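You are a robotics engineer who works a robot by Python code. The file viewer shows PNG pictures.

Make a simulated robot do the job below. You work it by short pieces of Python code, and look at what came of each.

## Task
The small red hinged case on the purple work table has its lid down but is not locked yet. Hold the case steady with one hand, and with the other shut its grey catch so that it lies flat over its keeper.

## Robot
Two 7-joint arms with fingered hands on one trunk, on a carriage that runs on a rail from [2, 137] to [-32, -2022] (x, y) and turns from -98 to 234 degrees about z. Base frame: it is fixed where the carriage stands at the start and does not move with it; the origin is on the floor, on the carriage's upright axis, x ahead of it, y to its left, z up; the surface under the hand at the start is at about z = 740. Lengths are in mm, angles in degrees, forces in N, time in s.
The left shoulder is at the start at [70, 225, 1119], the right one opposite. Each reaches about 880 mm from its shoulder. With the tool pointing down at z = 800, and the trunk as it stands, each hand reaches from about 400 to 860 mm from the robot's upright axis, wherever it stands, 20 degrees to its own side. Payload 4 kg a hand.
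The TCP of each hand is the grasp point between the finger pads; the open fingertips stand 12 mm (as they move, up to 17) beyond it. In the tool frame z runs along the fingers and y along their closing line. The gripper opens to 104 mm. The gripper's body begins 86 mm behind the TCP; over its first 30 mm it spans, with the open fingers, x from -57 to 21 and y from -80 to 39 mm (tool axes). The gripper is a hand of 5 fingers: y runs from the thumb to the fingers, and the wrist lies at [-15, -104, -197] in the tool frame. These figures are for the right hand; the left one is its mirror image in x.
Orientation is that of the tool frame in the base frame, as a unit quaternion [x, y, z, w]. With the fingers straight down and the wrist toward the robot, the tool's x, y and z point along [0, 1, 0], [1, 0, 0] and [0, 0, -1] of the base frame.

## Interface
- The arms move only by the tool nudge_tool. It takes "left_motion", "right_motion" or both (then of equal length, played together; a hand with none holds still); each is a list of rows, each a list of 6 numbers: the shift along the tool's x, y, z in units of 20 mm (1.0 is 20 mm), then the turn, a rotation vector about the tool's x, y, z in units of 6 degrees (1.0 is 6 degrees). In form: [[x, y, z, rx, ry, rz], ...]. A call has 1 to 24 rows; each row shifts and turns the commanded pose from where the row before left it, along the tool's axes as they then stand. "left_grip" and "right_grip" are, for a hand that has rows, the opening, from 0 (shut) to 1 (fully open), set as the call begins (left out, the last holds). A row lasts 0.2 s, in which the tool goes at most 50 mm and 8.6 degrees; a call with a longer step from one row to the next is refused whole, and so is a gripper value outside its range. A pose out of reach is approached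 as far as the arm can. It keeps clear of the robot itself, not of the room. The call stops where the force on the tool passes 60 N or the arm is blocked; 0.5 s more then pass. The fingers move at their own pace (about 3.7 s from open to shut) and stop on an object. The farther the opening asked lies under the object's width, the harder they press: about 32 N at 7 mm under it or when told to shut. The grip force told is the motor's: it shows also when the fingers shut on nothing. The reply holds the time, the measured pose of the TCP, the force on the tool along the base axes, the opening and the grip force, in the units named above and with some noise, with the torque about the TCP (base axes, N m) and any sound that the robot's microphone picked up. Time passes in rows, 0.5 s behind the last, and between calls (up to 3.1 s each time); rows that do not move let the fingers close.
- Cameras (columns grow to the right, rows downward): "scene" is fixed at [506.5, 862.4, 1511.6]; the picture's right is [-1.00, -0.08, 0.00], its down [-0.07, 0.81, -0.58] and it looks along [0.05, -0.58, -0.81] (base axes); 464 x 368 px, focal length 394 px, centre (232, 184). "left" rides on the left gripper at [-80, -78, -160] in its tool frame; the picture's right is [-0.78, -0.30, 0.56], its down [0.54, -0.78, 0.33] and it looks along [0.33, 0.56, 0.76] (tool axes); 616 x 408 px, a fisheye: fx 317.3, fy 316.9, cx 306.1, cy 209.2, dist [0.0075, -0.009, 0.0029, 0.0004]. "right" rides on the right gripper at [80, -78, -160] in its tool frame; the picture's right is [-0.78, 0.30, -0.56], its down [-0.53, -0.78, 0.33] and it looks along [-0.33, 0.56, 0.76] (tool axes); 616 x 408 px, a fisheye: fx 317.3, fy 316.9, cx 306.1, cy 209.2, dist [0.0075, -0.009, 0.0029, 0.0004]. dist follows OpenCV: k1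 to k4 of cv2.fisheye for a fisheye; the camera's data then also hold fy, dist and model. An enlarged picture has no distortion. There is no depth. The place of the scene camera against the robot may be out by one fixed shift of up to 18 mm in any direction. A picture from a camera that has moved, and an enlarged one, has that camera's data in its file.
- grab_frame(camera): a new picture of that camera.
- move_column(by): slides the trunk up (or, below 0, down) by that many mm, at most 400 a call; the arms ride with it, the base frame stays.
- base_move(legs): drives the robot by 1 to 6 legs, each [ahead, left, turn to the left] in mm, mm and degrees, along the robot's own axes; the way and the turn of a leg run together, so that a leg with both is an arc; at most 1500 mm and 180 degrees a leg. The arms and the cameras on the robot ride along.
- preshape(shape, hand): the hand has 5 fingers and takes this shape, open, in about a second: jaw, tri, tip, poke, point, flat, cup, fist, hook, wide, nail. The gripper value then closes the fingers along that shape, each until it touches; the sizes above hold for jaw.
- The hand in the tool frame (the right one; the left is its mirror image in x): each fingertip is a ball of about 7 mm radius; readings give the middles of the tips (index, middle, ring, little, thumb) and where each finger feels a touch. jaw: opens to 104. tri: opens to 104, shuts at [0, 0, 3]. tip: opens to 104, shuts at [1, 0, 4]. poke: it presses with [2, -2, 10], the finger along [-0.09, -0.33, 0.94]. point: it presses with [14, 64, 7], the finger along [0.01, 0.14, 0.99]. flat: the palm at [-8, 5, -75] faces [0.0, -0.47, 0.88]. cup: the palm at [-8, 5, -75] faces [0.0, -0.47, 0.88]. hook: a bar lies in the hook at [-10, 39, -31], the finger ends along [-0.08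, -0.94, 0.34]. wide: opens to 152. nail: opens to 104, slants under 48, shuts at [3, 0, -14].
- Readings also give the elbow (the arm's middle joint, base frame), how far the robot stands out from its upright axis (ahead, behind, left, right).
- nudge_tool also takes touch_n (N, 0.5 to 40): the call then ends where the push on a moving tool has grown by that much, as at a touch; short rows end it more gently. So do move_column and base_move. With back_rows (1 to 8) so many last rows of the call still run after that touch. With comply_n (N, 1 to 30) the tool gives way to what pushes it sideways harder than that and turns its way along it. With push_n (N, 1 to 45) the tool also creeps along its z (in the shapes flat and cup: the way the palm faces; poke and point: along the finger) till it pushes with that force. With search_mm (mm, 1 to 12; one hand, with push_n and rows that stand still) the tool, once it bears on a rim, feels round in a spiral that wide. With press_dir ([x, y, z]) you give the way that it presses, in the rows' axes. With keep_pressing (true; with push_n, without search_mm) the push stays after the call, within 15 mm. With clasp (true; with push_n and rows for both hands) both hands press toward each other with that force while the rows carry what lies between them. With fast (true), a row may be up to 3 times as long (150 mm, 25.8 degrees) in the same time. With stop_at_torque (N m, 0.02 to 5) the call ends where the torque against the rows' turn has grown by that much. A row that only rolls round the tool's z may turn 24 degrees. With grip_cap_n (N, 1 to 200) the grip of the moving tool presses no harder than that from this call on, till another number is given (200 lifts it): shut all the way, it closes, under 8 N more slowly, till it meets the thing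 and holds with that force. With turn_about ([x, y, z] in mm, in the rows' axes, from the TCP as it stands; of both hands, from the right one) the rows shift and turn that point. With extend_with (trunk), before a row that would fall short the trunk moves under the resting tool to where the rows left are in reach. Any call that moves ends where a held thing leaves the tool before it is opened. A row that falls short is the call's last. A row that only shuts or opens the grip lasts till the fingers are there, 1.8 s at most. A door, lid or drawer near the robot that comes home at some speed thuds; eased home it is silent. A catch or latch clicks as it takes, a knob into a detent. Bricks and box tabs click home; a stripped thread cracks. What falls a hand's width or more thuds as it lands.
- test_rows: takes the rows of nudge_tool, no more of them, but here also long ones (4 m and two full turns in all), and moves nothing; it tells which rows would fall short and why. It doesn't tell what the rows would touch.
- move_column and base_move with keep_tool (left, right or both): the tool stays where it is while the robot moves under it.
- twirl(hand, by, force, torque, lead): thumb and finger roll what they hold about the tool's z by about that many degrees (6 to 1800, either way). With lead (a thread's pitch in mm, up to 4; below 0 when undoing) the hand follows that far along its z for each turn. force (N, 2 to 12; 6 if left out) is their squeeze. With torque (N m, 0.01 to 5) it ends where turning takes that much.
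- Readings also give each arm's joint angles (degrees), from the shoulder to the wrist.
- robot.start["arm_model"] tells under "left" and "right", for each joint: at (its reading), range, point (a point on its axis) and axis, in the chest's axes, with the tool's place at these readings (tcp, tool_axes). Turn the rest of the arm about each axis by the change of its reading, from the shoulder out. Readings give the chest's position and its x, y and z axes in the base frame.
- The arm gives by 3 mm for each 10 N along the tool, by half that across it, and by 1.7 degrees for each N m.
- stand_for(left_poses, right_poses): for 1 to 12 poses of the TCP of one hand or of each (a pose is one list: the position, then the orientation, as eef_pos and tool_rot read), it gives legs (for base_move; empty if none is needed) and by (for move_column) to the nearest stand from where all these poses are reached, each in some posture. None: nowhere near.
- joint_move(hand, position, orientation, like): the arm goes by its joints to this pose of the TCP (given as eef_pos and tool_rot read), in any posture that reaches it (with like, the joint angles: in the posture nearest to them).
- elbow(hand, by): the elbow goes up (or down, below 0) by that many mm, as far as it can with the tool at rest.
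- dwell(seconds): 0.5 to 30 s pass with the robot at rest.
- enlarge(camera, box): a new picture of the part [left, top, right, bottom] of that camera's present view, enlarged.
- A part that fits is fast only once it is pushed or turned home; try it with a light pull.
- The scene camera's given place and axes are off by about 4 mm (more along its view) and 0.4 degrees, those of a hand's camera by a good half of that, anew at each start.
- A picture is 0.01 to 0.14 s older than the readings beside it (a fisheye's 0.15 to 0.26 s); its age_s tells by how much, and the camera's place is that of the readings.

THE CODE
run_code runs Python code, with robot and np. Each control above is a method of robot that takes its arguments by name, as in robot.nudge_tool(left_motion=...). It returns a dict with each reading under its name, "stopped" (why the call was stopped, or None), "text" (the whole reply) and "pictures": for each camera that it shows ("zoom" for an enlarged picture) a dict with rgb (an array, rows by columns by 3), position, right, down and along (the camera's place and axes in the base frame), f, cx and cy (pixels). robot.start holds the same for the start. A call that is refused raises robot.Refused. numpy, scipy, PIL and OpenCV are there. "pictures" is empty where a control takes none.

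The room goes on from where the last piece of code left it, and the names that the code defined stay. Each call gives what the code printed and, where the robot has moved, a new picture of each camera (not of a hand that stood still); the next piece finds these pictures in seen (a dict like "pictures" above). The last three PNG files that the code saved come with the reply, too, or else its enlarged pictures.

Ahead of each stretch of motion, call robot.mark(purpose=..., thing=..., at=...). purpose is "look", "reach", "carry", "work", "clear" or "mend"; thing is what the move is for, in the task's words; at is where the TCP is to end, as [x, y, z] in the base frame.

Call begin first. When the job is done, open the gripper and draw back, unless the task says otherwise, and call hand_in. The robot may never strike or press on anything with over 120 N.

Request:
begin()

```text
The code runs in /workdir/runs/start0.
clock: 0.0
left_eef_pos: [359.3, 511.3, 981.7]
left_tool_rot: [0.707, 0.707, 0.0, 0.0]
left_wrist_force: [0.8, -0.3, -0.1]
left_moment: [-0.05, 0.0, 0.02]
left_gripper_width: 103.6
left_finger_force: 0.0
left_shape: jaw
left_fingertips: [[-6.3, 58.5, 2.8], [10.7, 58.5, 3.8], [27.2, 60.7, 0.0], [42.6, 56.9, -18.7], [-0.3, -59.1, 1.8]]
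left_joint angles: [-30.7, 60.7, 65.0, 121.3, 78.1, -91.0, 4.3]
left_elbow: [1.1, 530.5, 984.1]
right_eef_pos: [517.6, 56.8, 961.6]
right_tool_rot: [0.707, 0.707, -0.001, 0.0]
right_wrist_force: [1.1, -0.7, -0.2]
right_moment: [0.02, 0.0, 0.01]
right_gripper_width: 103.7
right_finger_force: 0.1
right_shape: jaw
right_fingertips: [[5.5, 58.7, 3.9], [-10.9, 59.4, 4.4], [-27.5, 59.5, -0.3], [-42.7, 56.6, -19.3], [-0.8, -59.4, 1.7]]
right_joint angles: [101.1, 12.1, -94.7, 104.2, -117.0, 86.9, -86.0]
right_elbow: [400.3, -279.4, 1181.0]
trunk travel left (down, up): [-614.0, 326.0]
robot x, y, heading: [0.4, 3.7, -0.0]
stands out: [594.0, 228.0, 597.0, 2244.0]
chest position: [0.8, 0.5, 1119.4]
chest axes: [[1.0, 0.0, 0.0], [0.0, 1.0, 0.0], [0.0, 0.0, 1.0]]
at 0 s; pictures: scene, right, left
```

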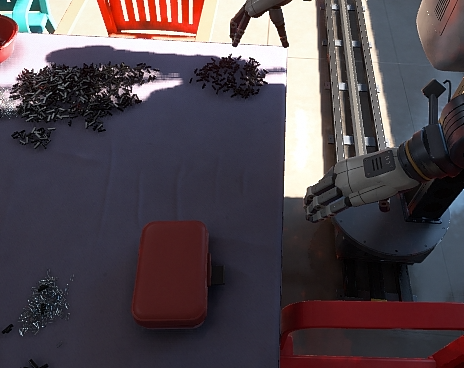

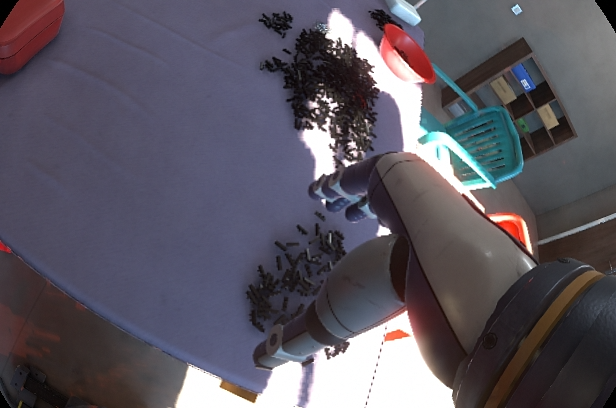

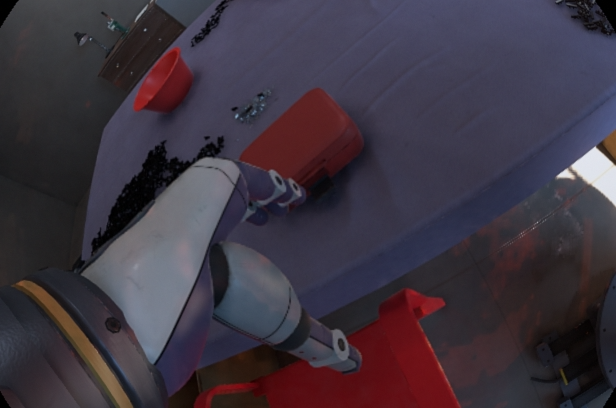

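```python
import json
print(robot.start.keys())
for k,v in robot.start['pictures'].items():
    print(k,{a:(b if a!='rgb' else b.shape) for a,b in v.items()})
print(robot.start['arm_model'])
z1=robot.enlarge(camera='scene',box=[120,205,250,340])
z2=robot.enlarge(camera='left',box=[230,75,380,225])
z3=robot.enlarge(camera='scene',box=[180,245,245,305])
for z in (z1,z2,z3):
    print({a:(b if a!='rgb' else b.shape) for a,b in z['pictures']['zoom'].items()})
```

```text
dict_keys(['stopped', 'text', 'clock', 'left_eef_pos', 'left_tool_rot', 'left_wrist_force', 'left_moment', 'left_gripper_width', 'left_finger_force', 'left_shape', 'left_fingertips', 'left_joint angles', 'left_elbow', 'right_eef_pos', 'right_tool_rot', 'right_wrist_force', 'right_moment', 'right_gripper_width', 'right_finger_force', 'right_shape', 'right_fingertips', 'right_joint angles', 'right_elbow', 'trunk travel left (down, up)', 'robot x, y, heading', 'stands out', 'chest position', 'chest axes', 'pictures', 'arm_model'])
scene {'position': array([ 506.5,  862.4, 1511.6]), 'right': array([-0.9966, -0.082 ,  0.    ]), 'down': array([-0.0667,  0.8107, -0.5817]), 'along': array([ 0.0477, -0.5797, -0.8134]), 'f': 393.6, 'cx': 232.0, 'cy': 184.0, 'age_s': 0.098, 'rgb': (368, 464, 3)}
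right {'position': array([ 438.9,  139.4, 1121.2]), 'right': array([ 0.2951, -0.7774,  0.5555]), 'down': array([-0.7777, -0.5331, -0.3329]), 'along': array([ 0.555 , -0.3338, -0.7619]), 'f': 317.3, 'cx': 306.1, 'cy': 209.2, 'fy': 316.9, 'dist': array([ 0.0075, -0.009 ,  0.0029,  0.0004]), 'model': 'fisheye', 'age_s': 0.211, 'rgb': (408, 616, 3)}
left {'position': array([ 281.3,  430.3, 1142.1]), 'right': array([-0.2964, -0.7767, -0.5559]), 'down': array([-0.7771,  0.5344, -0.3324]), 'along': array([ 0.5552,  0.3335, -0.7619]), 'f': 317.3, 'cx': 306.1, 'cy': 209.2, 'fy': 316.9, 'dist': array([ 0.0075, -0.009 ,  0.0029,  0.0004]), 'model': 'fisheye', 'age_s': 0.188, 'rgb': (408, 616, 3)}
{'left': {'at': [-30.73, 60.75, 64.97, 121.33, 78.14, -91.0, 4.3], 'range': [[-66.0, 170.0], [-23.0, 147.0], [-147.0, 147.0], [2.0, 144.0], [-164.0, 164.0], [-115.0, 115.0], [-172.0, 172.0]], 'point': [[70.0, 155.0, 0.0], [70.0, 225.0, 0.0], [44.5, 314.0, -42.8], [0.4, 530.5, -133.5], [84.6, 542.3, -73.0], [255.5, 525.9, 60.6], [288.7, 525.8, 16.7]], 'axis': [[0.0, -1.0, 0.0], [0.8596, 0.0, -0.511], [0.2497, -0.8725, 0.42], [0.5902, -0.2067, -0.7804], [-0.7856, 0.0754, -0.6141], [-0.0606, -0.9971, -0.045], [-0.6019, 0.0006, 0.7986]], 'slides': [False, False, False, False, False, False, False], 'tcp': [360.0, 510.8, -136.6], 'tool_axes': [[0.0008, 1.0, -0.0002], [1.0, -0.0008, 0.0001], [0.0001, -0.0002, -1.0]]}, 'right': {'at': [101.13, 12.06, -94.73, 104.22, -117.05, 86.86, -85.97], 'range': [[-66.0, 170.0], [-23.0, 147.0], [-147.0, 147.0], [2.0, 144.0], [-164.0, 164.0], [-115.0, 115.0], [-172.0, 172.0]], 'point': [[70.0, -155.0, 0.0], [70.0, -225.0, 0.0], [167.9, -246.3, 19.3], [400.6, -276.6, 63.4], [418.0, -173.8, 58.1], [413.2, 42.9, 39.4], [446.3, 42.9, -4.5]], 'axis': [[0.0, -1.0, 0.0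], [0.1931, 0.0, -0.9812], [0.9595, -0.209, 0.1888], [-0.1755, 0.0806, 0.9812], [-0.0222, 0.9961, -0.0858], [-0.7968, -0.0694, -0.6003], [0.6018, -0.0004, -0.7987]], 'slides': [False, False, False, False, False, False, False], 'tcp': [517.7, 57.8, -157.9], 'tool_axes': [[0.0008, 1.0, 0.0001], [1.0, -0.0008, -0.0001], [-0.0001, 0.0001, -1.0]]}}
{'position': array([ 506.5,  862.4, 1511.6]), 'right': array([-0.9966, -0.082 ,  0.    ]), 'down': array([-0.0667,  0.8107, -0.5817]), 'along': array([ 0.0477, -0.5797, -0.8134]), 'f': 1072.9, 'cx': 360.1, 'cy': -57.2, 'age_s': 0.098, 'rgb': (368, 464, 3)}
{'position': array([ 281.3,  430.3, 1142.1]), 'right': array([-0.2964, -0.7767, -0.5559]), 'down': array([-0.7771,  0.5344, -0.3324]), 'along': array([ 0.5552,  0.3335, -0.7619]), 'f': 1201.0, 'cx': 312.6, 'cy': 553.3, 'age_s': 0.188, 'rgb': (616, 616, 3)}
{'position': array([ 506.5,  862.4, 1511.6]), 'right': array([-0.9966, -0.082 ,  0.    ]), 'down': array([-0.0667,  0.8107, -0.5817]), 'along': array([ 0.0477, -0.5797, -0.8134]), 'f': 2414.0, 'cx': 351.6, 'cy': -374.1, 'age_s': 0.098, 'rgb': (368, 464, 3)}
at 0 s; pictures: 002_zoom.png, 003_zoom.png, 004_zoom.png
```

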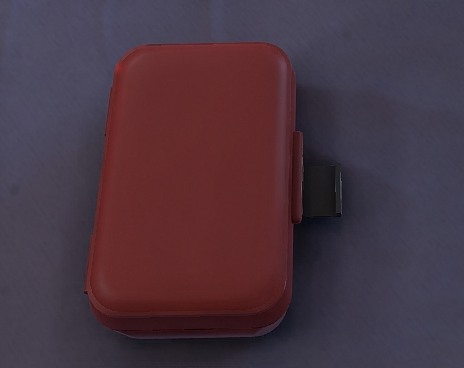

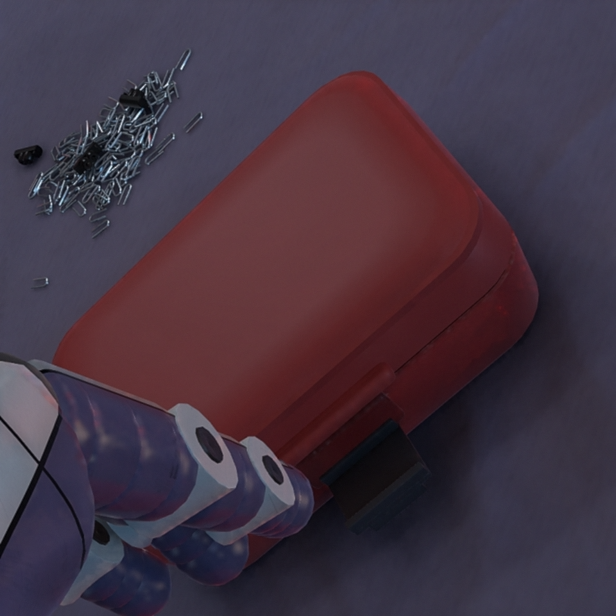

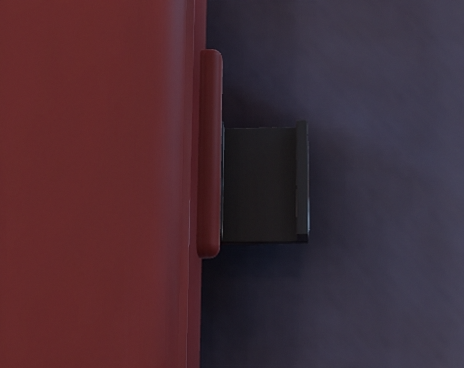

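```python
from PIL import Image
import cv2
def save(z,name,gain=1.0,gamma=1.0,scale=1):
    p=z['pictures']['zoom'] if 'pictures' in z else z
    im=p['rgb'].astype(float)/255
    im=np.clip((im*gain),0,1)**gamma
    im=(im*255).astype(np.uint8)
    if scale!=1: im=cv2.resize(im,None,fx=scale,fy=scale,interpolation=cv2.INTER_CUBIC)
    Image.fromarray(im).save(name)
z4=robot.enlarge(camera='left',box=[288,150,348,210])
z5=robot.enlarge(camera='right',box=[0,0,90,90])
save(z4,'a.png',1.8,0.7,1.5); save(z5,'b.png',1.3,0.8); save(z3,'c.png',1.8,0.7,2)
for z in (z4,z5):
    print({a:(b if a!='rgb' else b.shape) for a,b in z['pictures']['zoom'].items()})
```

```text
{'position': array([ 281.3,  430.3, 1142.1]), 'right': array([-0.2964, -0.7767, -0.5559]), 'down': array([-0.7771,  0.5344, -0.3324]), 'along': array([ 0.5552,  0.3335, -0.7619]), 'f': 2297.9, 'cx': 219.5, 'cy': 522.9, 'age_s': 0.188, 'rgb': (616, 616, 3)}
{'position': array([ 438.9,  139.4, 1121.2]), 'right': array([ 0.2951, -0.7774,  0.5555]), 'down': array([-0.7777, -0.5331, -0.3329]), 'along': array([ 0.555 , -0.3338, -0.7619]), 'f': 369.0, 'cx': 791.1, 'cy': 791.1, 'age_s': 0.211, 'rgb': (616, 616, 3)}
at 0 s; pictures: a.png, b.png, c.png
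```

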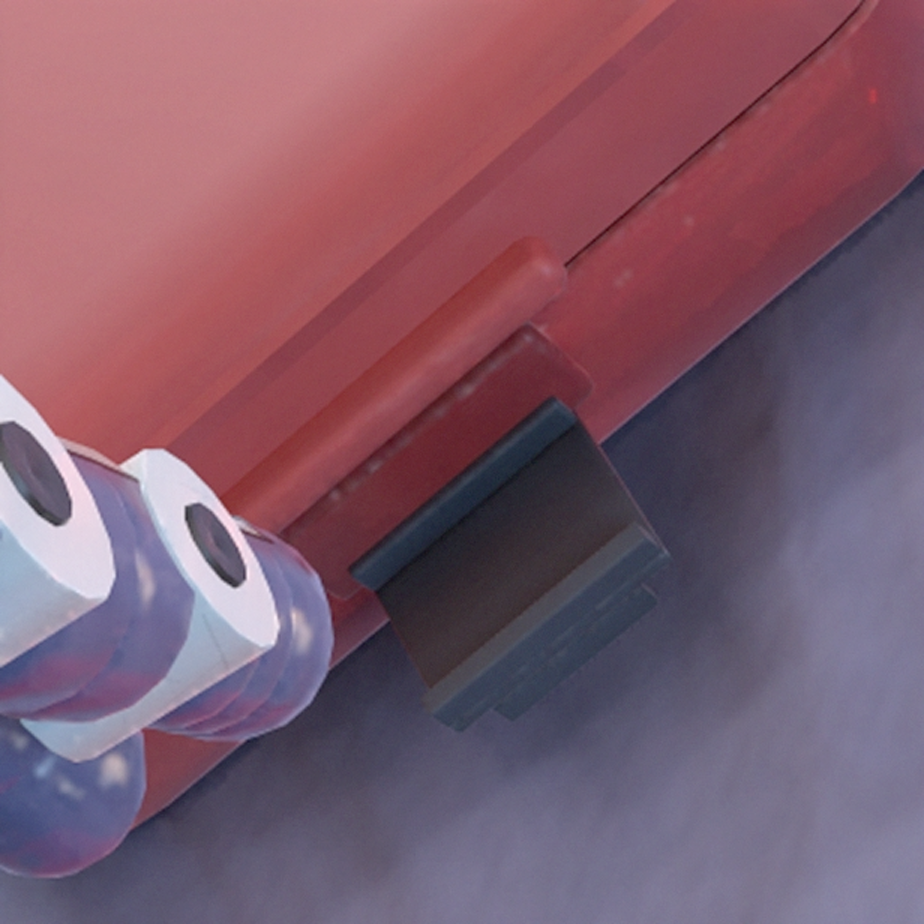

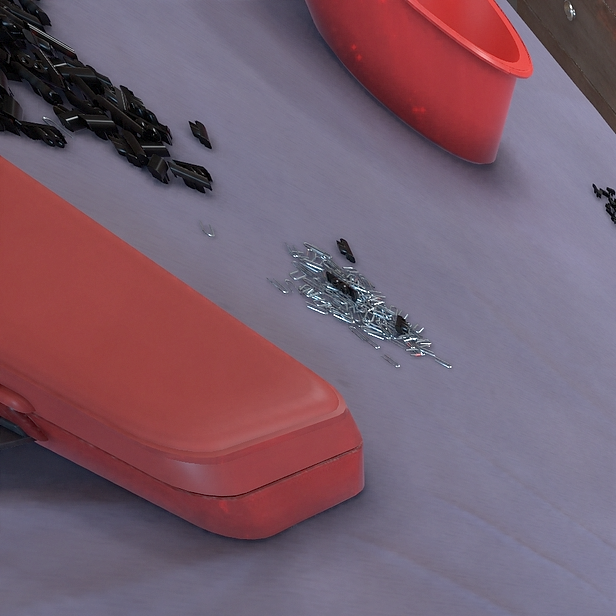

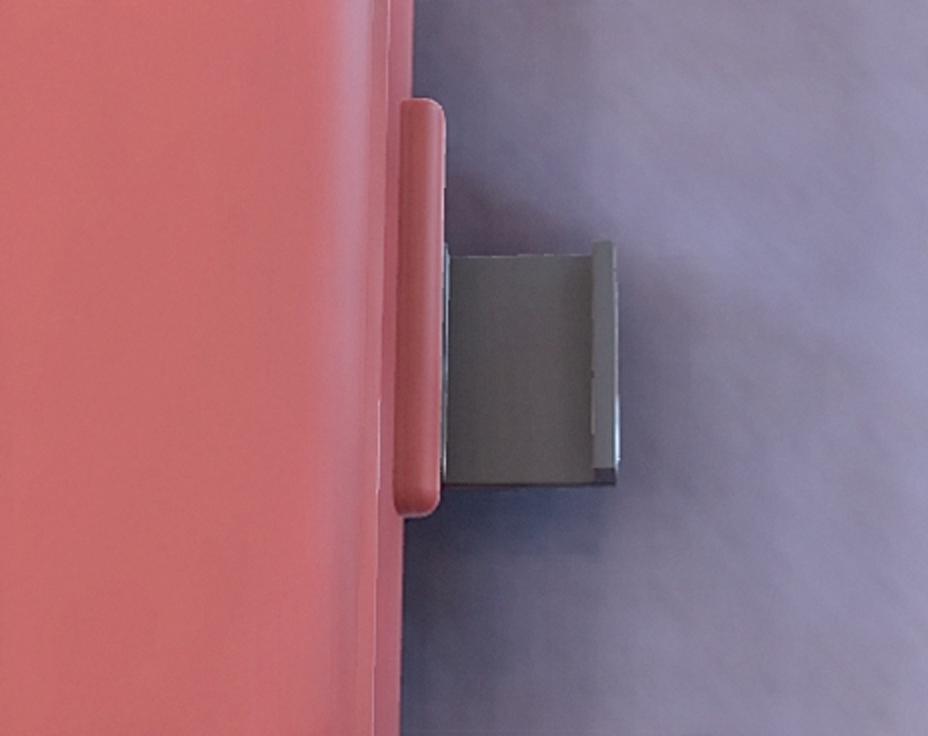

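```python
from scipy.spatial.transform import Rotation as Rot
def P(z): return z['pictures']['zoom'] if 'pictures' in z else z
def ray(p,u,v):
    p=P(p)
    x=(u-p['cx'])/p['f']; y=(v-p['cy'])/p.get('fy',p['f'])
    if p.get('model')=='fisheye':
        q=cv2.fisheye.undistortPoints(np.array([[[u,v]]],float),np.array([[p['f'],0,p['cx']],[0,p['fy'],p['cy']],[0,0,1.]]),np.array(p['dist'],float))[0,0]
        x,y=q
    d=x*p['right']+y*p['down']+p['along']
    return np.array(p['position'],float),d/np.linalg.norm(d)
def tri(*rs):
    A=np.zeros((3,3));b=np.zeros(3)
    for o,d in rs:
        M=np.eye(3)-np.outer(d,d);A+=M;b+=M@o
    X=np.linalg.solve(A,b)
    return X.round(1),[round(float(np.linalg.norm(np.cross(X-o,d))),1) for o,d in rs]
def onz(r,z):
    o,d=r; return (o+d*(z-o[2])/d[2]).round(1)
def proj(p,X):
    p=P(p); X=np.atleast_2d(X)-p['position']
    c=np.stack([X@p['right'],X@p['down'],X@p['along']],1)
    if p.get('model')=='fisheye':
        r=np.hypot(c[:,0],c[:,1]); th=np.arctan2(r,c[:,2]); k=p['dist']
        td=th*(1+k[0]*th**2+k[1]*th**4+k[2]*th**6+k[3]*th**8)
        return np.stack([p['cx']+p['f']*td*c[:,0]/r,p['cy']+p['fy']*td*c[:,1]/r],1)
    return np.stack([p['cx']+p['f']*c[:,0]/c[:,2],p['cy']+p['f']*c[:,1]/c[:,2]],1)
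print('staple',tri(ray(z2,40,282),ray(z5,208,231)))
print('blk',tri(ray(z2,27,154),ray(z5,346,250)))
print('staple2',tri(ray(z2,185,59),ray(z5,440,362)))
print('staple3',tri(ray(z2,194,123),ray(z5,391,360)))
z6=robot.enlarge(camera='scene',box=[0,260,90,360])
z7=robot.enlarge(camera='right',box=[0,20,50,80])
z8=robot.enlarge(camera='scene',box=[295,170,355,230])
save(z6,'a.png',1.8,0.7,2); save(z7,'b.png',1.3,0.8,1.5); save(z8,'c.png',1.3,0.7,2)
for z in (z6,z7,z8):
    print({a:(b if a!='rgb' else b.shape) for a,b in z['pictures']['zoom'].items()})
```

```text
staple (array([867. , 715.7, 734.4]), [3.2, 3.2])
blk (array([978.6, 698.8, 736.6]), [3.6, 3.6])
staple2 (array([935. , 571.9, 737.3]), [2.9, 2.9])
staple3 (array([886.9, 584.1, 734.2]), [3.9, 3.9])
{'position': array([ 506.5,  862.4, 1511.6]), 'right': array([-0.9966, -0.082 ,  0.    ]), 'down': array([-0.0667,  0.8107, -0.5817]), 'along': array([ 0.0477, -0.5797, -0.8134]), 'f': 1448.4, 'cx': 853.8, 'cy': -279.7, 'age_s': 0.098, 'rgb': (368, 464, 3)}
{'position': array([ 438.9,  139.4, 1121.2]), 'right': array([ 0.2951, -0.7774,  0.5555]), 'down': array([-0.7777, -0.5331, -0.3329]), 'along': array([ 0.555 , -0.3338, -0.7619]), 'f': 391.5, 'cx': 839.3, 'cy': 839.3, 'age_s': 0.211, 'rgb': (616, 616, 3)}
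{'position': array([ 506.5,  862.4, 1511.6]), 'right': array([-0.9966, -0.082 ,  0.    ]), 'down': array([-0.0667,  0.8107, -0.5817]), 'along': array([ 0.0477, -0.5797, -0.8134]), 'f': 2414.0, 'cx': -338.4, 'cy': 85.9, 'age_s': 0.098, 'rgb': (368, 464, 3)}
at 0 s; pictures: a.png, b.png, c.png
```

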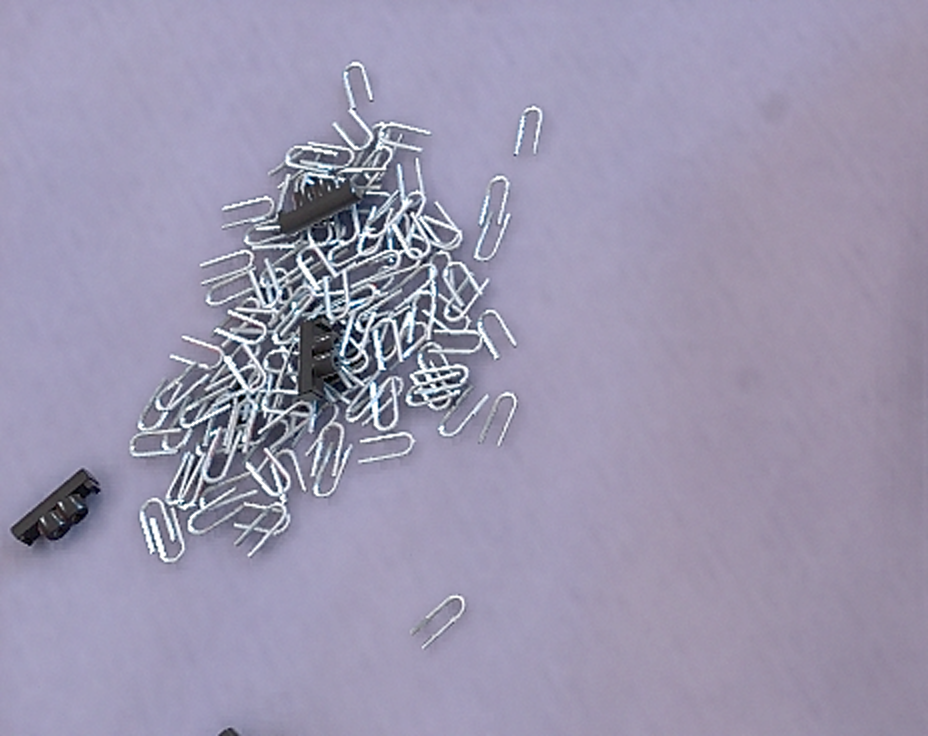

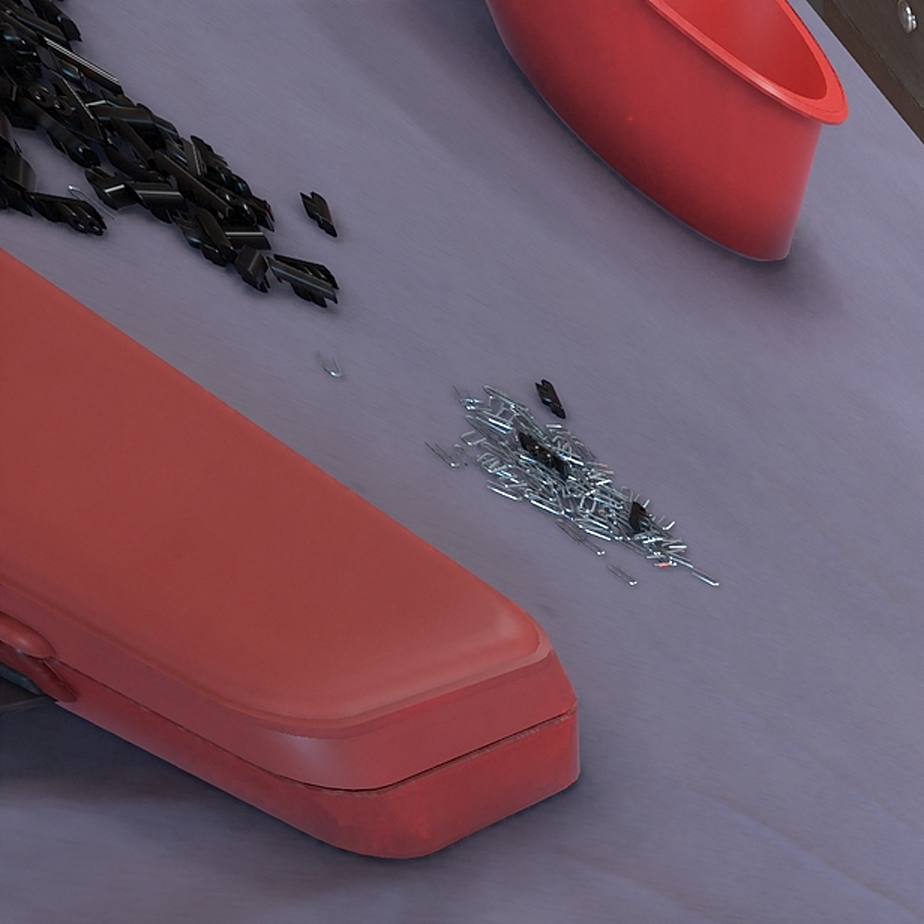

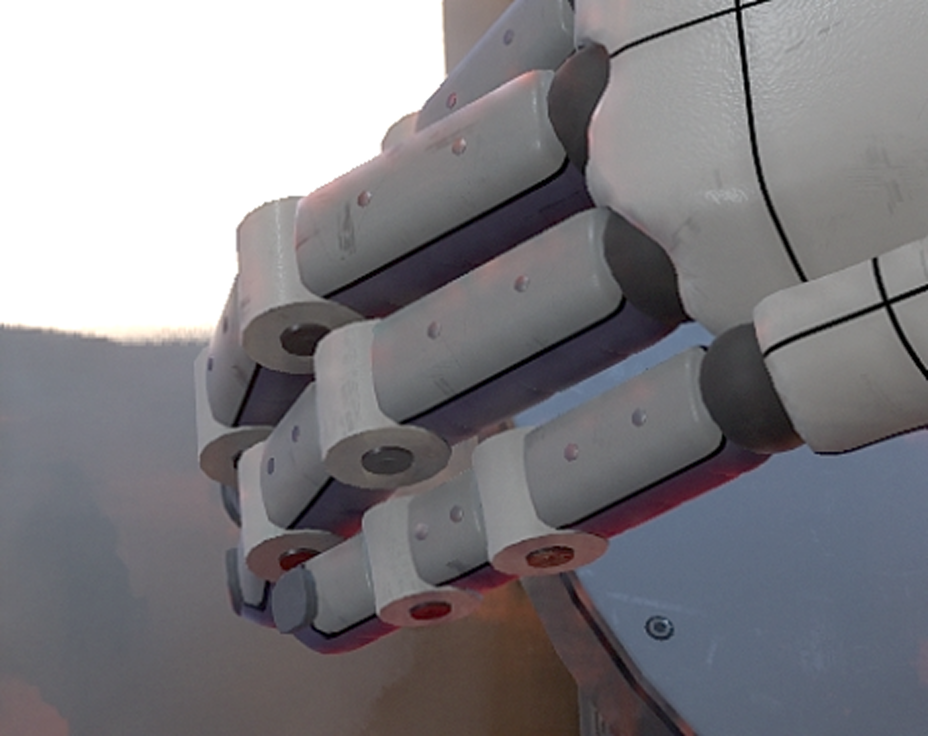

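```python
pts={'staple':((40,282),(208,231),(438,621)),'blk':((27,154),(346,250),(57,507)),'s2':((185,59),(440,362),(358,84)),'s3':((194,123),(391,360),(529,130))}
for k,(l,r,s) in pts.items():
    z=741 if k!='blk' else 744
    print(k,'L',onz(ray(z2,*l),z),'R',onz(ray(z5,*r),z),'S',onz(ray(z6,s[0]/2,s[1]/2),z), 'LS',tri(ray(z2,*l),ray(z6,s[0]/2,s[1]/2)),'RS',tri(ray(z5,*r),ray(z6,s[0]/2,s[1]/2)))
# catch
cp={'lip top inner -y':((636,522),(593,241)),'lip top inner +y':((424,695),(593,467)),
'tip bottom -y':((670,558),(617,258)),'tip bottom +y':((458,731),(616,486)),
'plate root -y':((578,420),(450,256)),'plate root +y':((377,592),(444,484)),
'keeper -y end':((535,240),(425,99))}
for k,(l,s) in cp.items():
    print(k,tri(ray(z4,l[0]/1.5,l[1]/1.5),ray(z3,s[0]/2,s[1]/2)))
```

```text
staple L [852.2 708.7 741. ] R [864.3 710.4 741. ] S [842.  705.8 741. ] LS (array([841.1, 705.4, 747. ]), [2.2, 2.2]) RS (array([849.3, 702.9, 744.3]), [8.5, 8.5])
blk L [959.2 691.4 744. ] R [974.2 693.2 744. ] S [948.  687.2 744. ] LS (array([945.3, 687.5, 750.9]), [1.6, 1.6]) RS (array([955.1, 683.7, 748.1]), [8.9, 8.9])
s2 L [923.7 569.2 741. ] R [934.9 571.2 741. ] S [913.  566.9 741. ] LS (array([910.8, 567.9, 747.6]), [1.7, 1.7]) RS (array([918.2, 564.3, 745.5]), [7.4, 7.4])
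s3 L [870.  579.5 741. ] R [884.7 580.7 741. ] S [860.5 576.3 741. ] LS (array([858.4, 577.7, 747.8]), [1.3, 1.3]) RS (array([867.2, 573.3, 745.8]), [8.7, 8.7])
lip top inner -y (array([552.9, 535.8, 776. ]), [2.3, 2.3])
lip top inner +y (array([549.5, 573.9, 775.5]), [2.5, 2.5])
tip bottom -y (array([549.2, 535.5, 769.7]), [2.5, 2.5])
tip bottom +y (array([546. , 574. , 768.6]), [2.6, 2.6])
plate root -y (array([576.4, 538.4, 771.8]), [2.5, 2.5])
plate root +y (array([573.2, 576.6, 770.3]), [2.5, 2.5])
keeper -y end (array([580.8, 524.7, 802.2]), [2.8, 2.8])
at 0 s; pictures: none, as the robot has not moved
```

```python
z9=robot.enlarge(camera='scene',box=[260,240,464,368])
z10=robot.enlarge(camera='left',box=[330,260,478,408])
save(z9,'a.png',1.5,0.7,2); save(z10,'b.png',1.5,0.7,1.2); save(z1,'c.png',1.6,0.7,2)
for z in (z9,z10):
    print({a:(b if a!='rgb' else b.shape) for a,b in z['pictures']['zoom'].items()})
S0=robot.start['pictures']['scene']
print('table edge',onz(ray(S0,287,50),745),onz(ray(S0,283,200),745),onz(ray(S0,279,360),745))
```

```text
{'position': array([ 506.5,  862.4, 1511.6]), 'right': array([-0.9966, -0.082 ,  0.    ]), 'down': array([-0.0667,  0.8107, -0.5817]), 'along': array([ 0.0477, -0.5797, -0.8134]), 'f': 895.2, 'cx': -63.7, 'cy': -50.5, 'age_s': 0.098, 'rgb': (368, 464, 3)}
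{'position': array([ 281.3,  430.3, 1142.1]), 'right': array([-0.2964, -0.7767, -0.5559]), 'down': array([-0.7771,  0.5344, -0.3324]), 'along': array([ 0.5552,  0.3335, -0.7619]), 'f': 931.6, 'cx': -58.6, 'cy': -150.8, 'age_s': 0.188, 'rgb': (616, 616, 3)}
table edge [ 420.7 -217.9  745. ] [429.4 351.9 745. ] [434.3 700.3 745. ]
at 0 s; pictures: a.png, b.png, c.png
```

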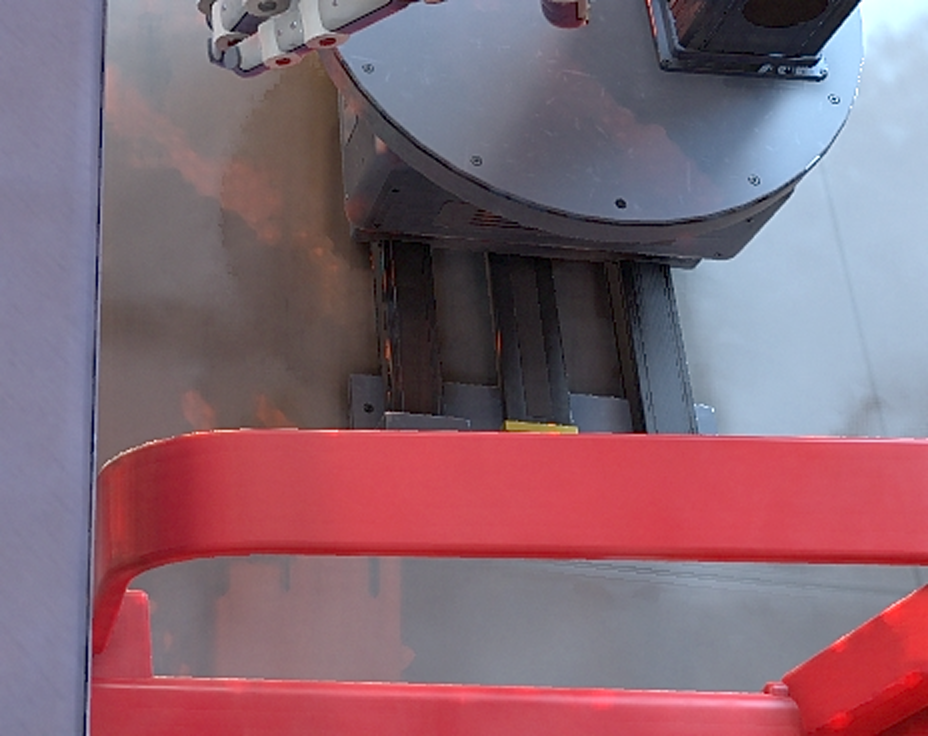

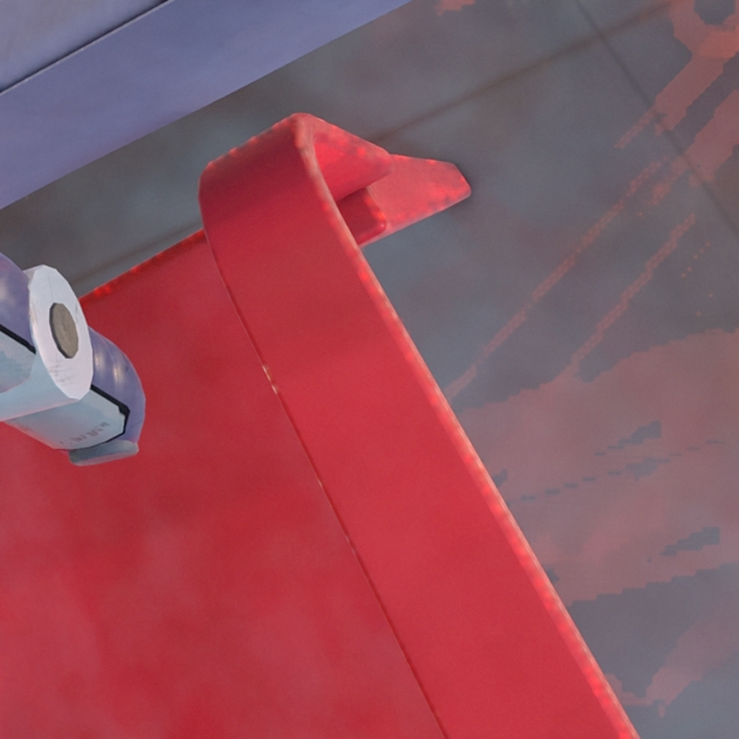

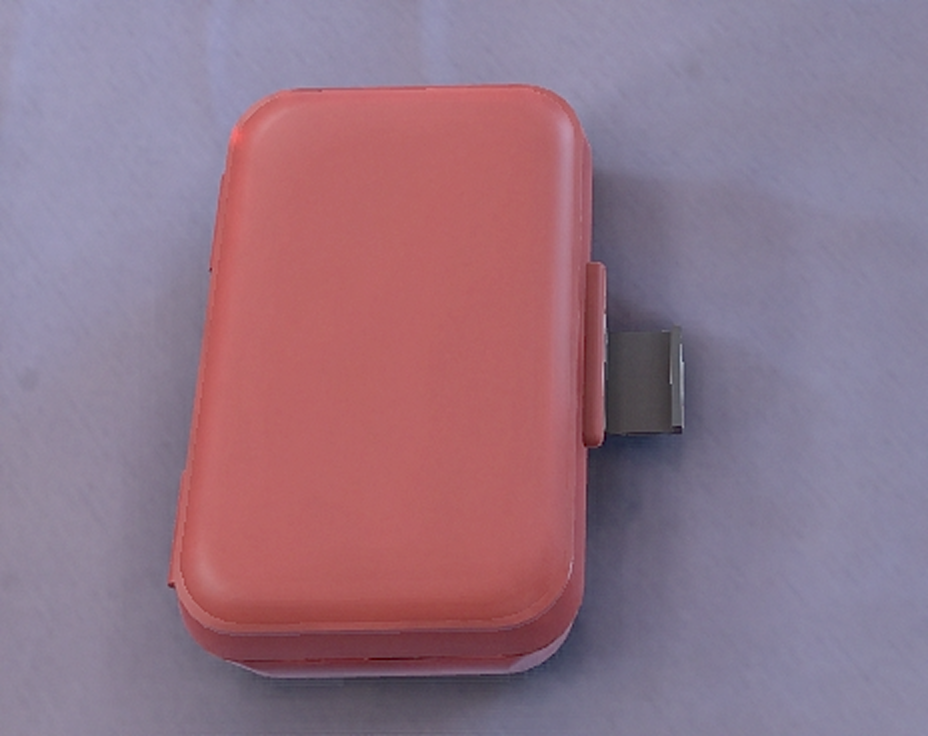

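```python
from scipy.optimize import least_squares
def corr(p,c):
    p=dict(P(p)); R=Rot.from_rotvec(np.radians(c[3:]))
    p['position']=p['position']+c[:3]
    for k in ('right','down','along'): p[k]=R.apply(np.array(p[k]))
    return p
obs=[];X0=[];names=[]
for k,(l,r,s) in pts.items():
    i=len(X0);X0.append(onz(ray(z2,*l),741));names.append(k)
    obs+=[(i,0,z2,l),(i,1,z5,r),(i,2,z6,(s[0]/2,s[1]/2))]
for k,(l,s) in list(cp.items())[:6]:
    i=len(X0);X0.append(onz(ray(z4,l[0]/1.5,l[1]/1.5),770));names.append(k)
    obs+=[(i,0,z4,(l[0]/1.5,l[1]/1.5)),(i,2,z3,(s[0]/2,s[1]/2))]
def res(v):
    c=v[:18].reshape(3,6);X=v[18:].reshape(-1,3);r=[]
    for i,ci,z,uv in obs:
        o,d=ray(corr(z,c[ci]),*uv); r+=list(np.cross(X[i]-o,d)/(1.0 if i<4 else 0.4))
    r+=list(c[0]/[1.5,1.5,1.5,.2,.2,.2])+list(c[1]/[1.5,1.5,1.5,.2,.2,.2])+list(c[2]/[8,8,8,.3,.3,.3])
    r+=[(X[i,2]-741)/3 for i in (0,2,3)]
    return r
s=least_squares(res,np.r_[np.zeros(18),np.ravel(X0)])
C=s.x[:18].reshape(3,6);print(C.round(2),s.cost)
for n,x in zip(names,s.x[18:].reshape(-1,3)):print(n,x.round(1))
Z1=corr(z1,C[2]);Z2=corr(z2,C[0]);Z7=corr(z7,C[1]);Z4=corr(z4,C[0]);Z3=corr(z3,C[2])
for z in (795,805,815):
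    print(z,'scene rim',[onz(ray(Z1,u/2,v/2),z)[:2].tolist() for u,v in [(582,160),(573,560),(400,88),(380,632),(225,170),(180,570)]])
    print(z,'left rim',[onz(ray(Z2,u,v),z)[:2].tolist() for u,v in [(450,275),(270,430),(440,148),(300,105),(80,322)]])
    print(z,'right rim',[onz(ray(Z7,u/1.5,v/1.5),z)[:2].tolist() for u,v in [(100,645),(220,712),(450,700),(100,322),(450,565)]])
print('bottom edge left',[onz(ray(Z4,u/1.5,v/1.5),742)[:2].tolist() for u,v in [(603,443),(900,193),(335,665)]])
print('keeper',tri(ray(Z4,535/1.5,240/1.5),ray(Z3,425/2,99/2)))
for z in (620,640,660):print(z,onz(ray(z9,400/2,432/2),z),onz(ray(z10,480/1.2,465/1.2),z))
```

```text
[[ 0.7  -0.33  0.45 -0.03 -0.16 -0.1 ]
 [-1.03  0.21 -0.63 -0.06  0.2   0.21]
 [ 9.17  3.52  5.15  0.06 -0.24  0.  ]] 5.8773812285881775
staple [857.5 708.7 740.5]
blk [964.4 690.3 744.4]
s2 [928.  568.9 741.4]
s3 [876.1 578.5 741.1]
lip top inner -y [564.3 536.1 767.6]
lip top inner +y [560.6 575.1 767.5]
tip bottom -y [560.5 535.9 761. ]
tip bottom +y [557.1 575.1 760.4]
plate root -y [588.3 538.7 763.4]
plate root +y [584.8 577.8 762.3]
795 scene rim [[602.7, 484.0], [587.6, 635.4], [676.8, 458.5], [648.4, 664.3], [736.7, 499.0], [719.2, 649.4]]
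795 left rim [[609.5, 485.5], [600.7, 579.9], [669.6, 463.9], [751.3, 507.4], [733.6, 654.1]]
795 right rim [[604.2, 517.7], [606.8, 487.9], [673.7, 473.7], [731.2, 641.1], [740.5, 531.2]]
805 scene rim [[601.5, 489.3], [586.6, 638.6], [674.5, 464.1], [646.6, 667.1], [733.7, 504.1], [716.4, 652.4]]
805 left rim [[600.1, 483.9], [591.6, 575.5], [658.5, 462.9], [737.8, 505.2], [720.6, 647.6]]
805 right rim [[599.1, 506.1], [601.6, 477.2], [666.5, 463.5], [722.2, 625.7], [731.2, 519.2]]
815 scene rim [[600.3, 494.6], [585.6, 641.8], [672.3, 469.7], [644.7, 669.9], [730.6, 509.2], [713.5, 655.4]]
815 left rim [[590.7, 482.3], [582.4, 571.2], [647.3, 462.0], [724.3, 503.0], [707.6, 641.2]]
815 right rim [[594.0, 494.5], [596.4, 466.5], [659.2, 453.2], [713.1, 610.3], [721.9, 507.1]]
bottom edge left [[599.2, 542.8], [605.3, 486.2], [594.0, 596.8]]
keeper (array([592.8, 524.8, 794.4]), [0.6, 0.6])
620 [266.4 534.8 620. ] [264.4 540.9 620. ]
640 [271.7 542.1 640. ] [265.  536.6 640. ]
660 [277.1 549.5 660. ] [265.7 532.4 660. ]
at 0 s; pictures: none, as the robot has not moved
```

```python
AM=robot.start['arm_model']
R0=Rot.from_matrix(np.array([[0,1,0],[1,0,0],[0,0,-1.]]).T)
def ori(psi,pitch=0,roll=0):  # pitch>0: tool z leans forward
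    return Rot.from_euler('z',psi,degrees=True)*Rot.from_euler('x',roll,degrees=True)*Rot.from_euler('y',-pitch,degrees=True)*R0
def fk(h,q):
    m=AM[h];R=np.eye(3);t=np.zeros(3);pts=[]
    for a,p,q0,qi in zip(m['axis'],m['point'],m['at'],q):
        a=np.array(a);p=np.array(p);pts.append(R@p+t)
        Ri=Rot.from_rotvec(a/np.linalg.norm(a)*np.radians(qi-q0)).as_matrix()
        t=t+R@(p-Ri@p);R=R@Ri
    return R@np.array(m['tcp'])+t,R@np.array(m['tool_axes']).T,np.array(pts)
def ik(h,pos,R,base,q0,w=0.02):
    bx,by,hd,cz=base;Rb=Rot.from_euler('z',hd,degrees=True);c=np.array([bx,by,cz])
    p=Rb.inv().apply(np.array(pos)-c);Rt=Rb.inv()*R
    rg=np.array(AM[h]['range'])
    def f(q):
        t,Rm,_=fk(h,q)
        return np.r_[t-p,np.degrees((Rot.from_matrix(Rm)*Rt.inv()).as_rotvec())*3,w*(q-q0)]
    s=least_squares(f,np.clip(q0,rg[:,0]+1,rg[:,1]-1),bounds=(rg[:,0],rg[:,1]))
    _,_,pp=fk(h,s.x);pp=Rb.apply(pp)+c
    return s.x.round(0),round(float(np.linalg.norm(s.fun[:6])),1),pp[3].round(0),pp[5].round(0)
palm=np.array([-8,5,-75.])
RL=ori(5.3,0);tipL=np.array([11,106,-19.])
pL0=np.array([535,553,749])-RL.apply(tipL);pL1=np.array([578,557,788])-RL.apply(tipL)
for psi in (60,72):
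  RR=ori(psi,28);pR=np.array([660,500,811])-RR.apply(palm)
  print(psi,pR.round(),'cam',(pR+RR.apply([80,-78,-160])).round())
  print(robot.stand_for(left_poses=[list(pL0)+list(RL.as_quat()),list(pL1)+list(RL.as_quat())],right_poses=[list(pR)+list(RR.as_quat())])['text'])
  for base in [(2,130,15,1020),(2,130,25,1119),(2,130,25,1040),(2,130,35,1119)]:
    print(base,'R',ik('right',pR,RR,base,np.array(AM['right']['at'])))
    print(base,'L',ik('left',pL1,RL,base,np.array(AM['left']['at'])))
```

```text
60 [668. 531. 742.] cam [527. 446. 847.]
legs: [[2.1, 137.6, 0.0], [0.0, 0.0, 30.0]]
by: -200.0
(2, 130, 15, 1020) R (array([  79.,  -13., -107.,   31.,  -91.,    8., -172.]), 4.1, array([412., 106., 955.]), array([583., 363., 867.]))
(2, 130, 15, 1020) L (array([-66., 121.,  50., 112.,  61., -42.,  58.]), 0.0, array([ 107.,  686., 1084.]), array([368., 542., 966.]))
(2, 130, 25, 1119) R (array([  70.,   -1., -103.,   34., -153.,    3., -118.]), 0.0, array([437., 112., 996.]), array([589., 363., 868.]))
(2, 130, 25, 1119) L (array([-66., 147.,  29., 103.,  33., -18.,  98.]), 31.4, array([ 142.,  639., 1221.]), array([342., 559., 984.]))
(2, 130, 25, 1040) R (array([  80.,    5., -108.,   50., -147.,   10., -114.]), 0.0, array([468.,  87., 978.]), array([589., 363., 868.]))
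(2, 130, 25, 1040) L (array([-66., 142.,  43., 103.,  63., -31.,  64.]), 0.0, array([ 122.,  652., 1140.]), array([368., 542., 966.]))
(2, 130, 35, 1119) R (array([  62.,   19.,  -84.,   55., -164.,   14., -122.]), 0.0, array([479.,  79., 969.]), array([589., 363., 868.]))
(2, 130, 35, 1119) L (array([-66., 147.,  36., 105.,  32., -15.,  92.]), 93.2, array([  53.,  655., 1223.]), array([ 281.,  581., 1010.]))
72 [662. 532. 742.] cam [541. 420. 847.]
legs: [[2.1, 137.6, 0.0], [0.0, 0.0, 30.0]]
by: -200.0
(2, 130, 15, 1020) R (array([  78.,  -23., -140.,    8., -159.,  -27.,  -77.]), 2.4, array([381., 146., 943.]), array([616., 350., 867.]))
(2, 130, 15, 1020) L (array([-66., 121.,  50., 112.,  61., -42.,  58.]), 0.0, array([ 107.,  686., 1084.]), array([368., 542., 966.]))
(2, 130, 25, 1119) R (array([  73.,   -6., -126.,   22., -149.,  -18., -104.]), 0.1, array([ 427.,  137., 1010.]), array([619., 351., 868.]))
(2, 130, 25, 1119) L (array([-66., 147.,  29., 103.,  33., -18.,  98.]), 31.4, array([ 142.,  639., 1221.]), array([342., 559., 984.]))
(2, 130, 25, 1040) R (array([  82.,    6., -112.,   49.,  -90.,    2., -172.]), 12.5, array([471.,  84., 986.]), array([600., 352., 866.]))
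(2, 130, 25, 1040) L (array([-66., 142.,  43., 103.,  63., -31.,  64.]), 0.0, array([ 122.,  652., 1140.]), array([368., 542., 966.]))
(2, 130, 35, 1119) R (array([  72.,   18., -106.,   49., -150.,   -4., -121.]), 0.0, array([ 493.,   95., 1013.]), array([619., 351., 868.]))
(2, 130, 35, 1119) L (array([-66., 147.,  36., 105.,  32., -15.,  92.]), 93.2, array([  53.,  655., 1223.]), array([ 281.,  581., 1010.]))
at 0 s; pictures: scene
```

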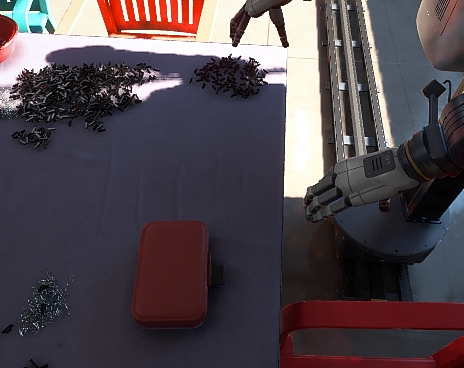

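```python
np.set_printoptions(suppress=True,linewidth=200)
def track(h,poses,bases,q0):
    q=np.array(q0,float);rg=np.array(AM[h]['range']);out=[]
    for (pos,R),base in zip(poses,bases):
        bx,by,hd,cz=base;Rb=Rot.from_euler('z',hd,degrees=True);c=np.array([bx,by,cz])
        p=Rb.inv().apply(np.array(pos)-c);Rt=Rb.inv()*R
        def f(q):
            t,Rm,_=fk(h,q);return np.r_[t-p,np.degrees((Rot.from_matrix(Rm)*Rt.inv()).as_rotvec())*3]
        for it in range(12):
            e=f(q)
            if np.linalg.norm(e)<0.05:break
            J=np.array([(f(q+np.eye(7)[i]*0.01)-e)/0.01 for i in range(7)]).T
            q=np.clip(q-J.T@np.linalg.solve(J@J.T+0.02*np.eye(6),e),rg[:,0],rg[:,1])
        _,_,pp=fk(h,q);pp=Rb.apply(pp)+c
        out.append((q.round(0),round(float(np.linalg.norm(f(q))),1),pp[3].round(0),pp[5].round(0)))
    return out
def lin(p0,Ra,p1,Rb,n):
    rv=(Rb*Ra.inv()).as_rotvec()
    return [(np.array(p0)+(np.array(p1)-p0)*t,Rot.from_rotvec(rv*t)*Ra) for t in np.linspace(0,1,n+1)[1:]]
st=robot.start
for base in [(2,135,20,1119),(2,135,25,1119),(2,135,20,1040)]:
    Rb=Rot.from_euler('z',base[2],degrees=True)
    for h,pT,RT in (('left',pL1,RL),('right',np.array([655,497,811])-ori(58,28).apply(palm),ori(58,28))):
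        p0=Rb.apply(np.array(st[h+'_eef_pos'])-[0,0,1119])+[base[0],base[1],base[3]];Ra=Rb*R0
        o=track(h,lin(p0,Ra,pT,RT,20),[base]*20,AM[h]['at'])
        print(base,h,p0.round())
        for k in (4,9,14,19):print('   ',*o[k])
```

```text
(2, 135, 20, 1119) left [165. 738. 982.]
    [-31.  68.  46. 126.  71. -75.  16.] 0.0 [-163.  656. 1014.] [ 137.  673. 1126.]
    [-31.  96.  19. 124.  63. -47.  41.] 0.0 [ -91.  700. 1143.] [ 214.  629. 1073.]
    [-59. 121.  31. 116.  48. -32.  71.] 0.0 [  50.  696. 1200.] [ 291.  585. 1019.]
    [-66. 145.  29. 103.  35. -24.  96.] 28.3 [ 175.  639. 1218.] [374. 544. 985.]
(2, 135, 20, 1119) right [469. 365. 962.]
    [  95.   12. -100.   97. -131.   71.  -92.] 0.0 [ 478.   15. 1144.] [ 417.  325. 1090.]
    [  88.   10. -105.   85. -143.   53.  -98.] 0.0 [ 476.   26. 1101.] [ 465.  336. 1017.]
    [  80.    5. -107.   66. -154.   32. -101.] 0.0 [ 462.   52. 1053.] [519. 348. 943.]
    [  70.  -10. -110.   27. -159.    1. -104.] 0.0 [ 410.  124. 1000.] [579. 363. 868.]
(2, 135, 25, 1119) left [112. 750. 982.]
    [-31.  70.  44. 127.  71. -74.  18.] 0.0 [-203.  645. 1022.] [  99.  675. 1126.]
    [-36. 104.  21. 124.  62. -41.  48.] 0.0 [-108.  695. 1179.] [ 188.  630. 1073.]
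    [-63. 127.  36. 115.  48. -32.  72.] 0.0 [  37.  692. 1203.] [ 278.  586. 1019.]
    [-66. 147.  33. 100.  40. -23.  92.] 63.7 [ 143.  643. 1222.] [ 366.  567. 1004.]
(2, 135, 25, 1119) right [447. 405. 962.]
    [  95.   14. -101.   99. -131.   72.  -92.] 0.0 [ 490.   45. 1145.] [ 406.  349. 1090.]
    [  88.   14. -105.   88. -144.   55.  -96.] 0.0 [ 490.   45. 1103.] [ 458.  352. 1018.]
    [  80.   11. -107.   71. -156.   34.  -99.] 0.0 [ 481.   58. 1056.] [516. 356. 943.]
    [  68.    2.  -97.   41. -164.    9. -112.] 0.6 [443.  99. 988.] [579. 363. 868.]
(2, 135, 20, 1040) left [165. 738. 903.]
    [-30.  70.  48. 126.  74. -77.  17.] 0.0 [-158.  661.  944.] [ 137.  673. 1066.]
    [-32.  93.  29. 125.  70. -55.  36.] 0.0 [ -98.  699. 1053.] [ 214.  629. 1033.]
    [-50. 118.  33. 119.  62. -37.  58.] 0.0 [  23.  695. 1139.] [ 291.  585. 1000.]
    [-63. 135.  41. 108.  59. -33.  68.] 0.0 [ 128.  666. 1139.] [368. 542. 966.]
(2, 135, 20, 1040) right [469. 365. 883.]
    [  96.   12.  -99.   97. -129.   72.  -94.] 0.0 [ 477.   14. 1075.] [ 417.  325. 1030.]
    [  91.   11. -102.   87. -139.   56. -101.] 0.0 [ 477.   22. 1042.] [465. 336. 978.]
    [  85.    7. -104.   71. -146.   36. -107.] 0.0 [ 470.   42. 1007.] [519. 348. 923.]
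    [  80.   -2. -110.   45. -144.   10. -116.] 0.0 [447.  92. 976.] [579. 363. 868.]
at 0 s; pictures: none, as the robot has not moved
```

```python
z11=robot.enlarge(camera='right',box=[400,50,550,200])
z12=robot.enlarge(camera='scene',box=[400,300,464,368])
save(z11,'a.png',1.2,0.8,1.5); save(z12,'b.png',1.5,0.7,1.5)
print({a:(b if a!='rgb' else b.shape) for a,b in P(z11).items()})
```

```text
{'position': array([ 438.9,  139.4, 1121.2]), 'right': array([ 0.2951, -0.7774,  0.5555]), 'down': array([-0.7777, -0.5331, -0.3329]), 'along': array([ 0.555 , -0.3338, -0.7619]), 'f': 783.0, 'cx': -238.8, 'cy': 598.7, 'age_s': 0.211, 'rgb': (616, 616, 3)}
at 0 s; pictures: a.png, b.png
```

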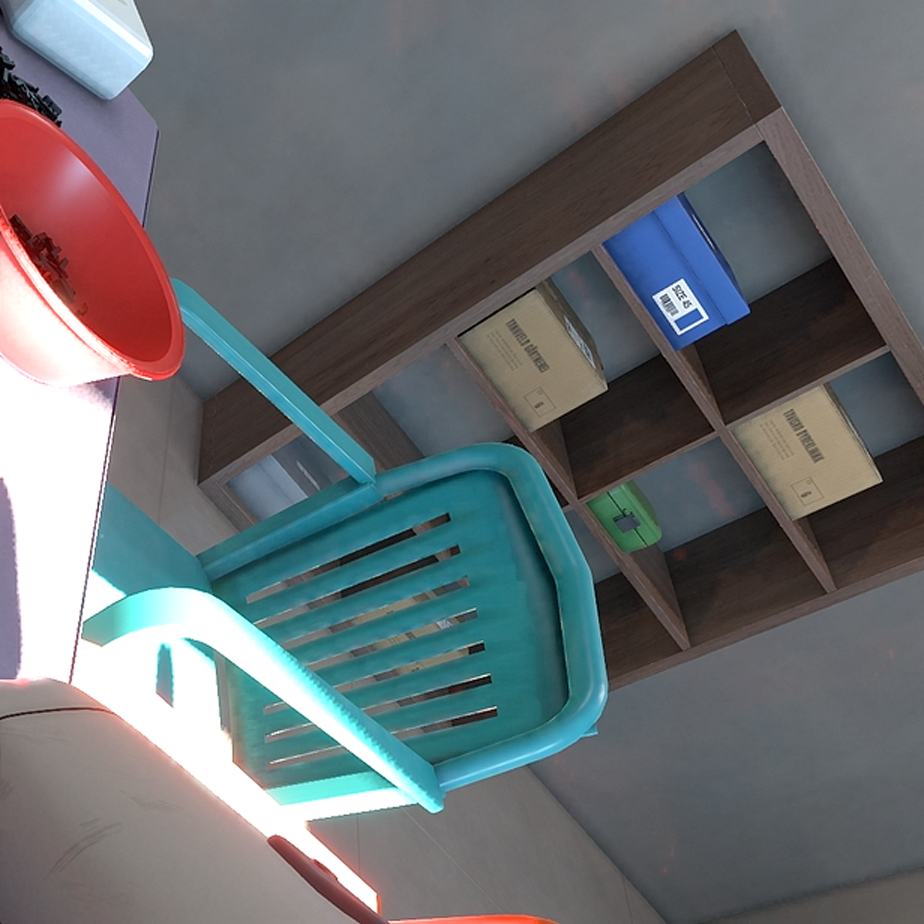

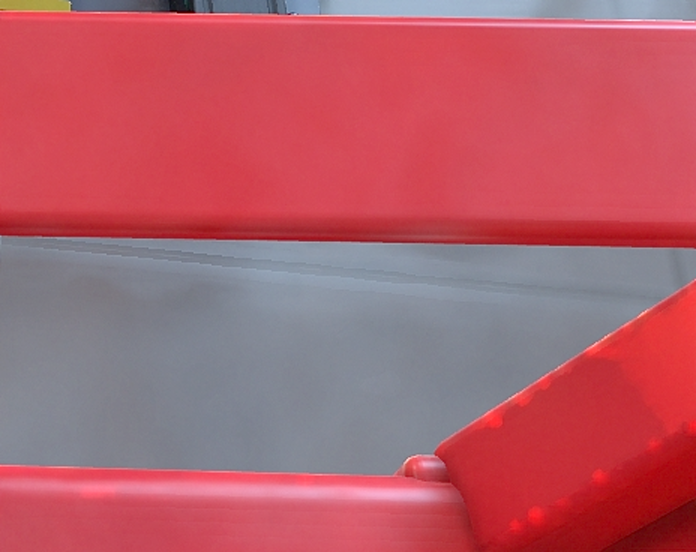

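```python
a=onz(ray(z11,373/1.5,468/1.5),650);b=onz(ray(z11,440/1.5,790/1.5),650);print(a,b,np.linalg.norm(a-b))
m=(a+b)/2;o,d=ray(z11,600/1.5,620/1.5)
for extra in (30,100):
    t=(np.linalg.norm((m-o)[:2])+extra)/np.linalg.norm(d[:2]);print((o+t*d).round())
```

```text
[2078.3 -857.8  650. ] [1540.6 -943.6  650. ] 544.5024609678089
[ 1767. -1001.   810.]
[ 1820. -1047.   797.]
at 0 s; pictures: none, as the robot has not moved
```

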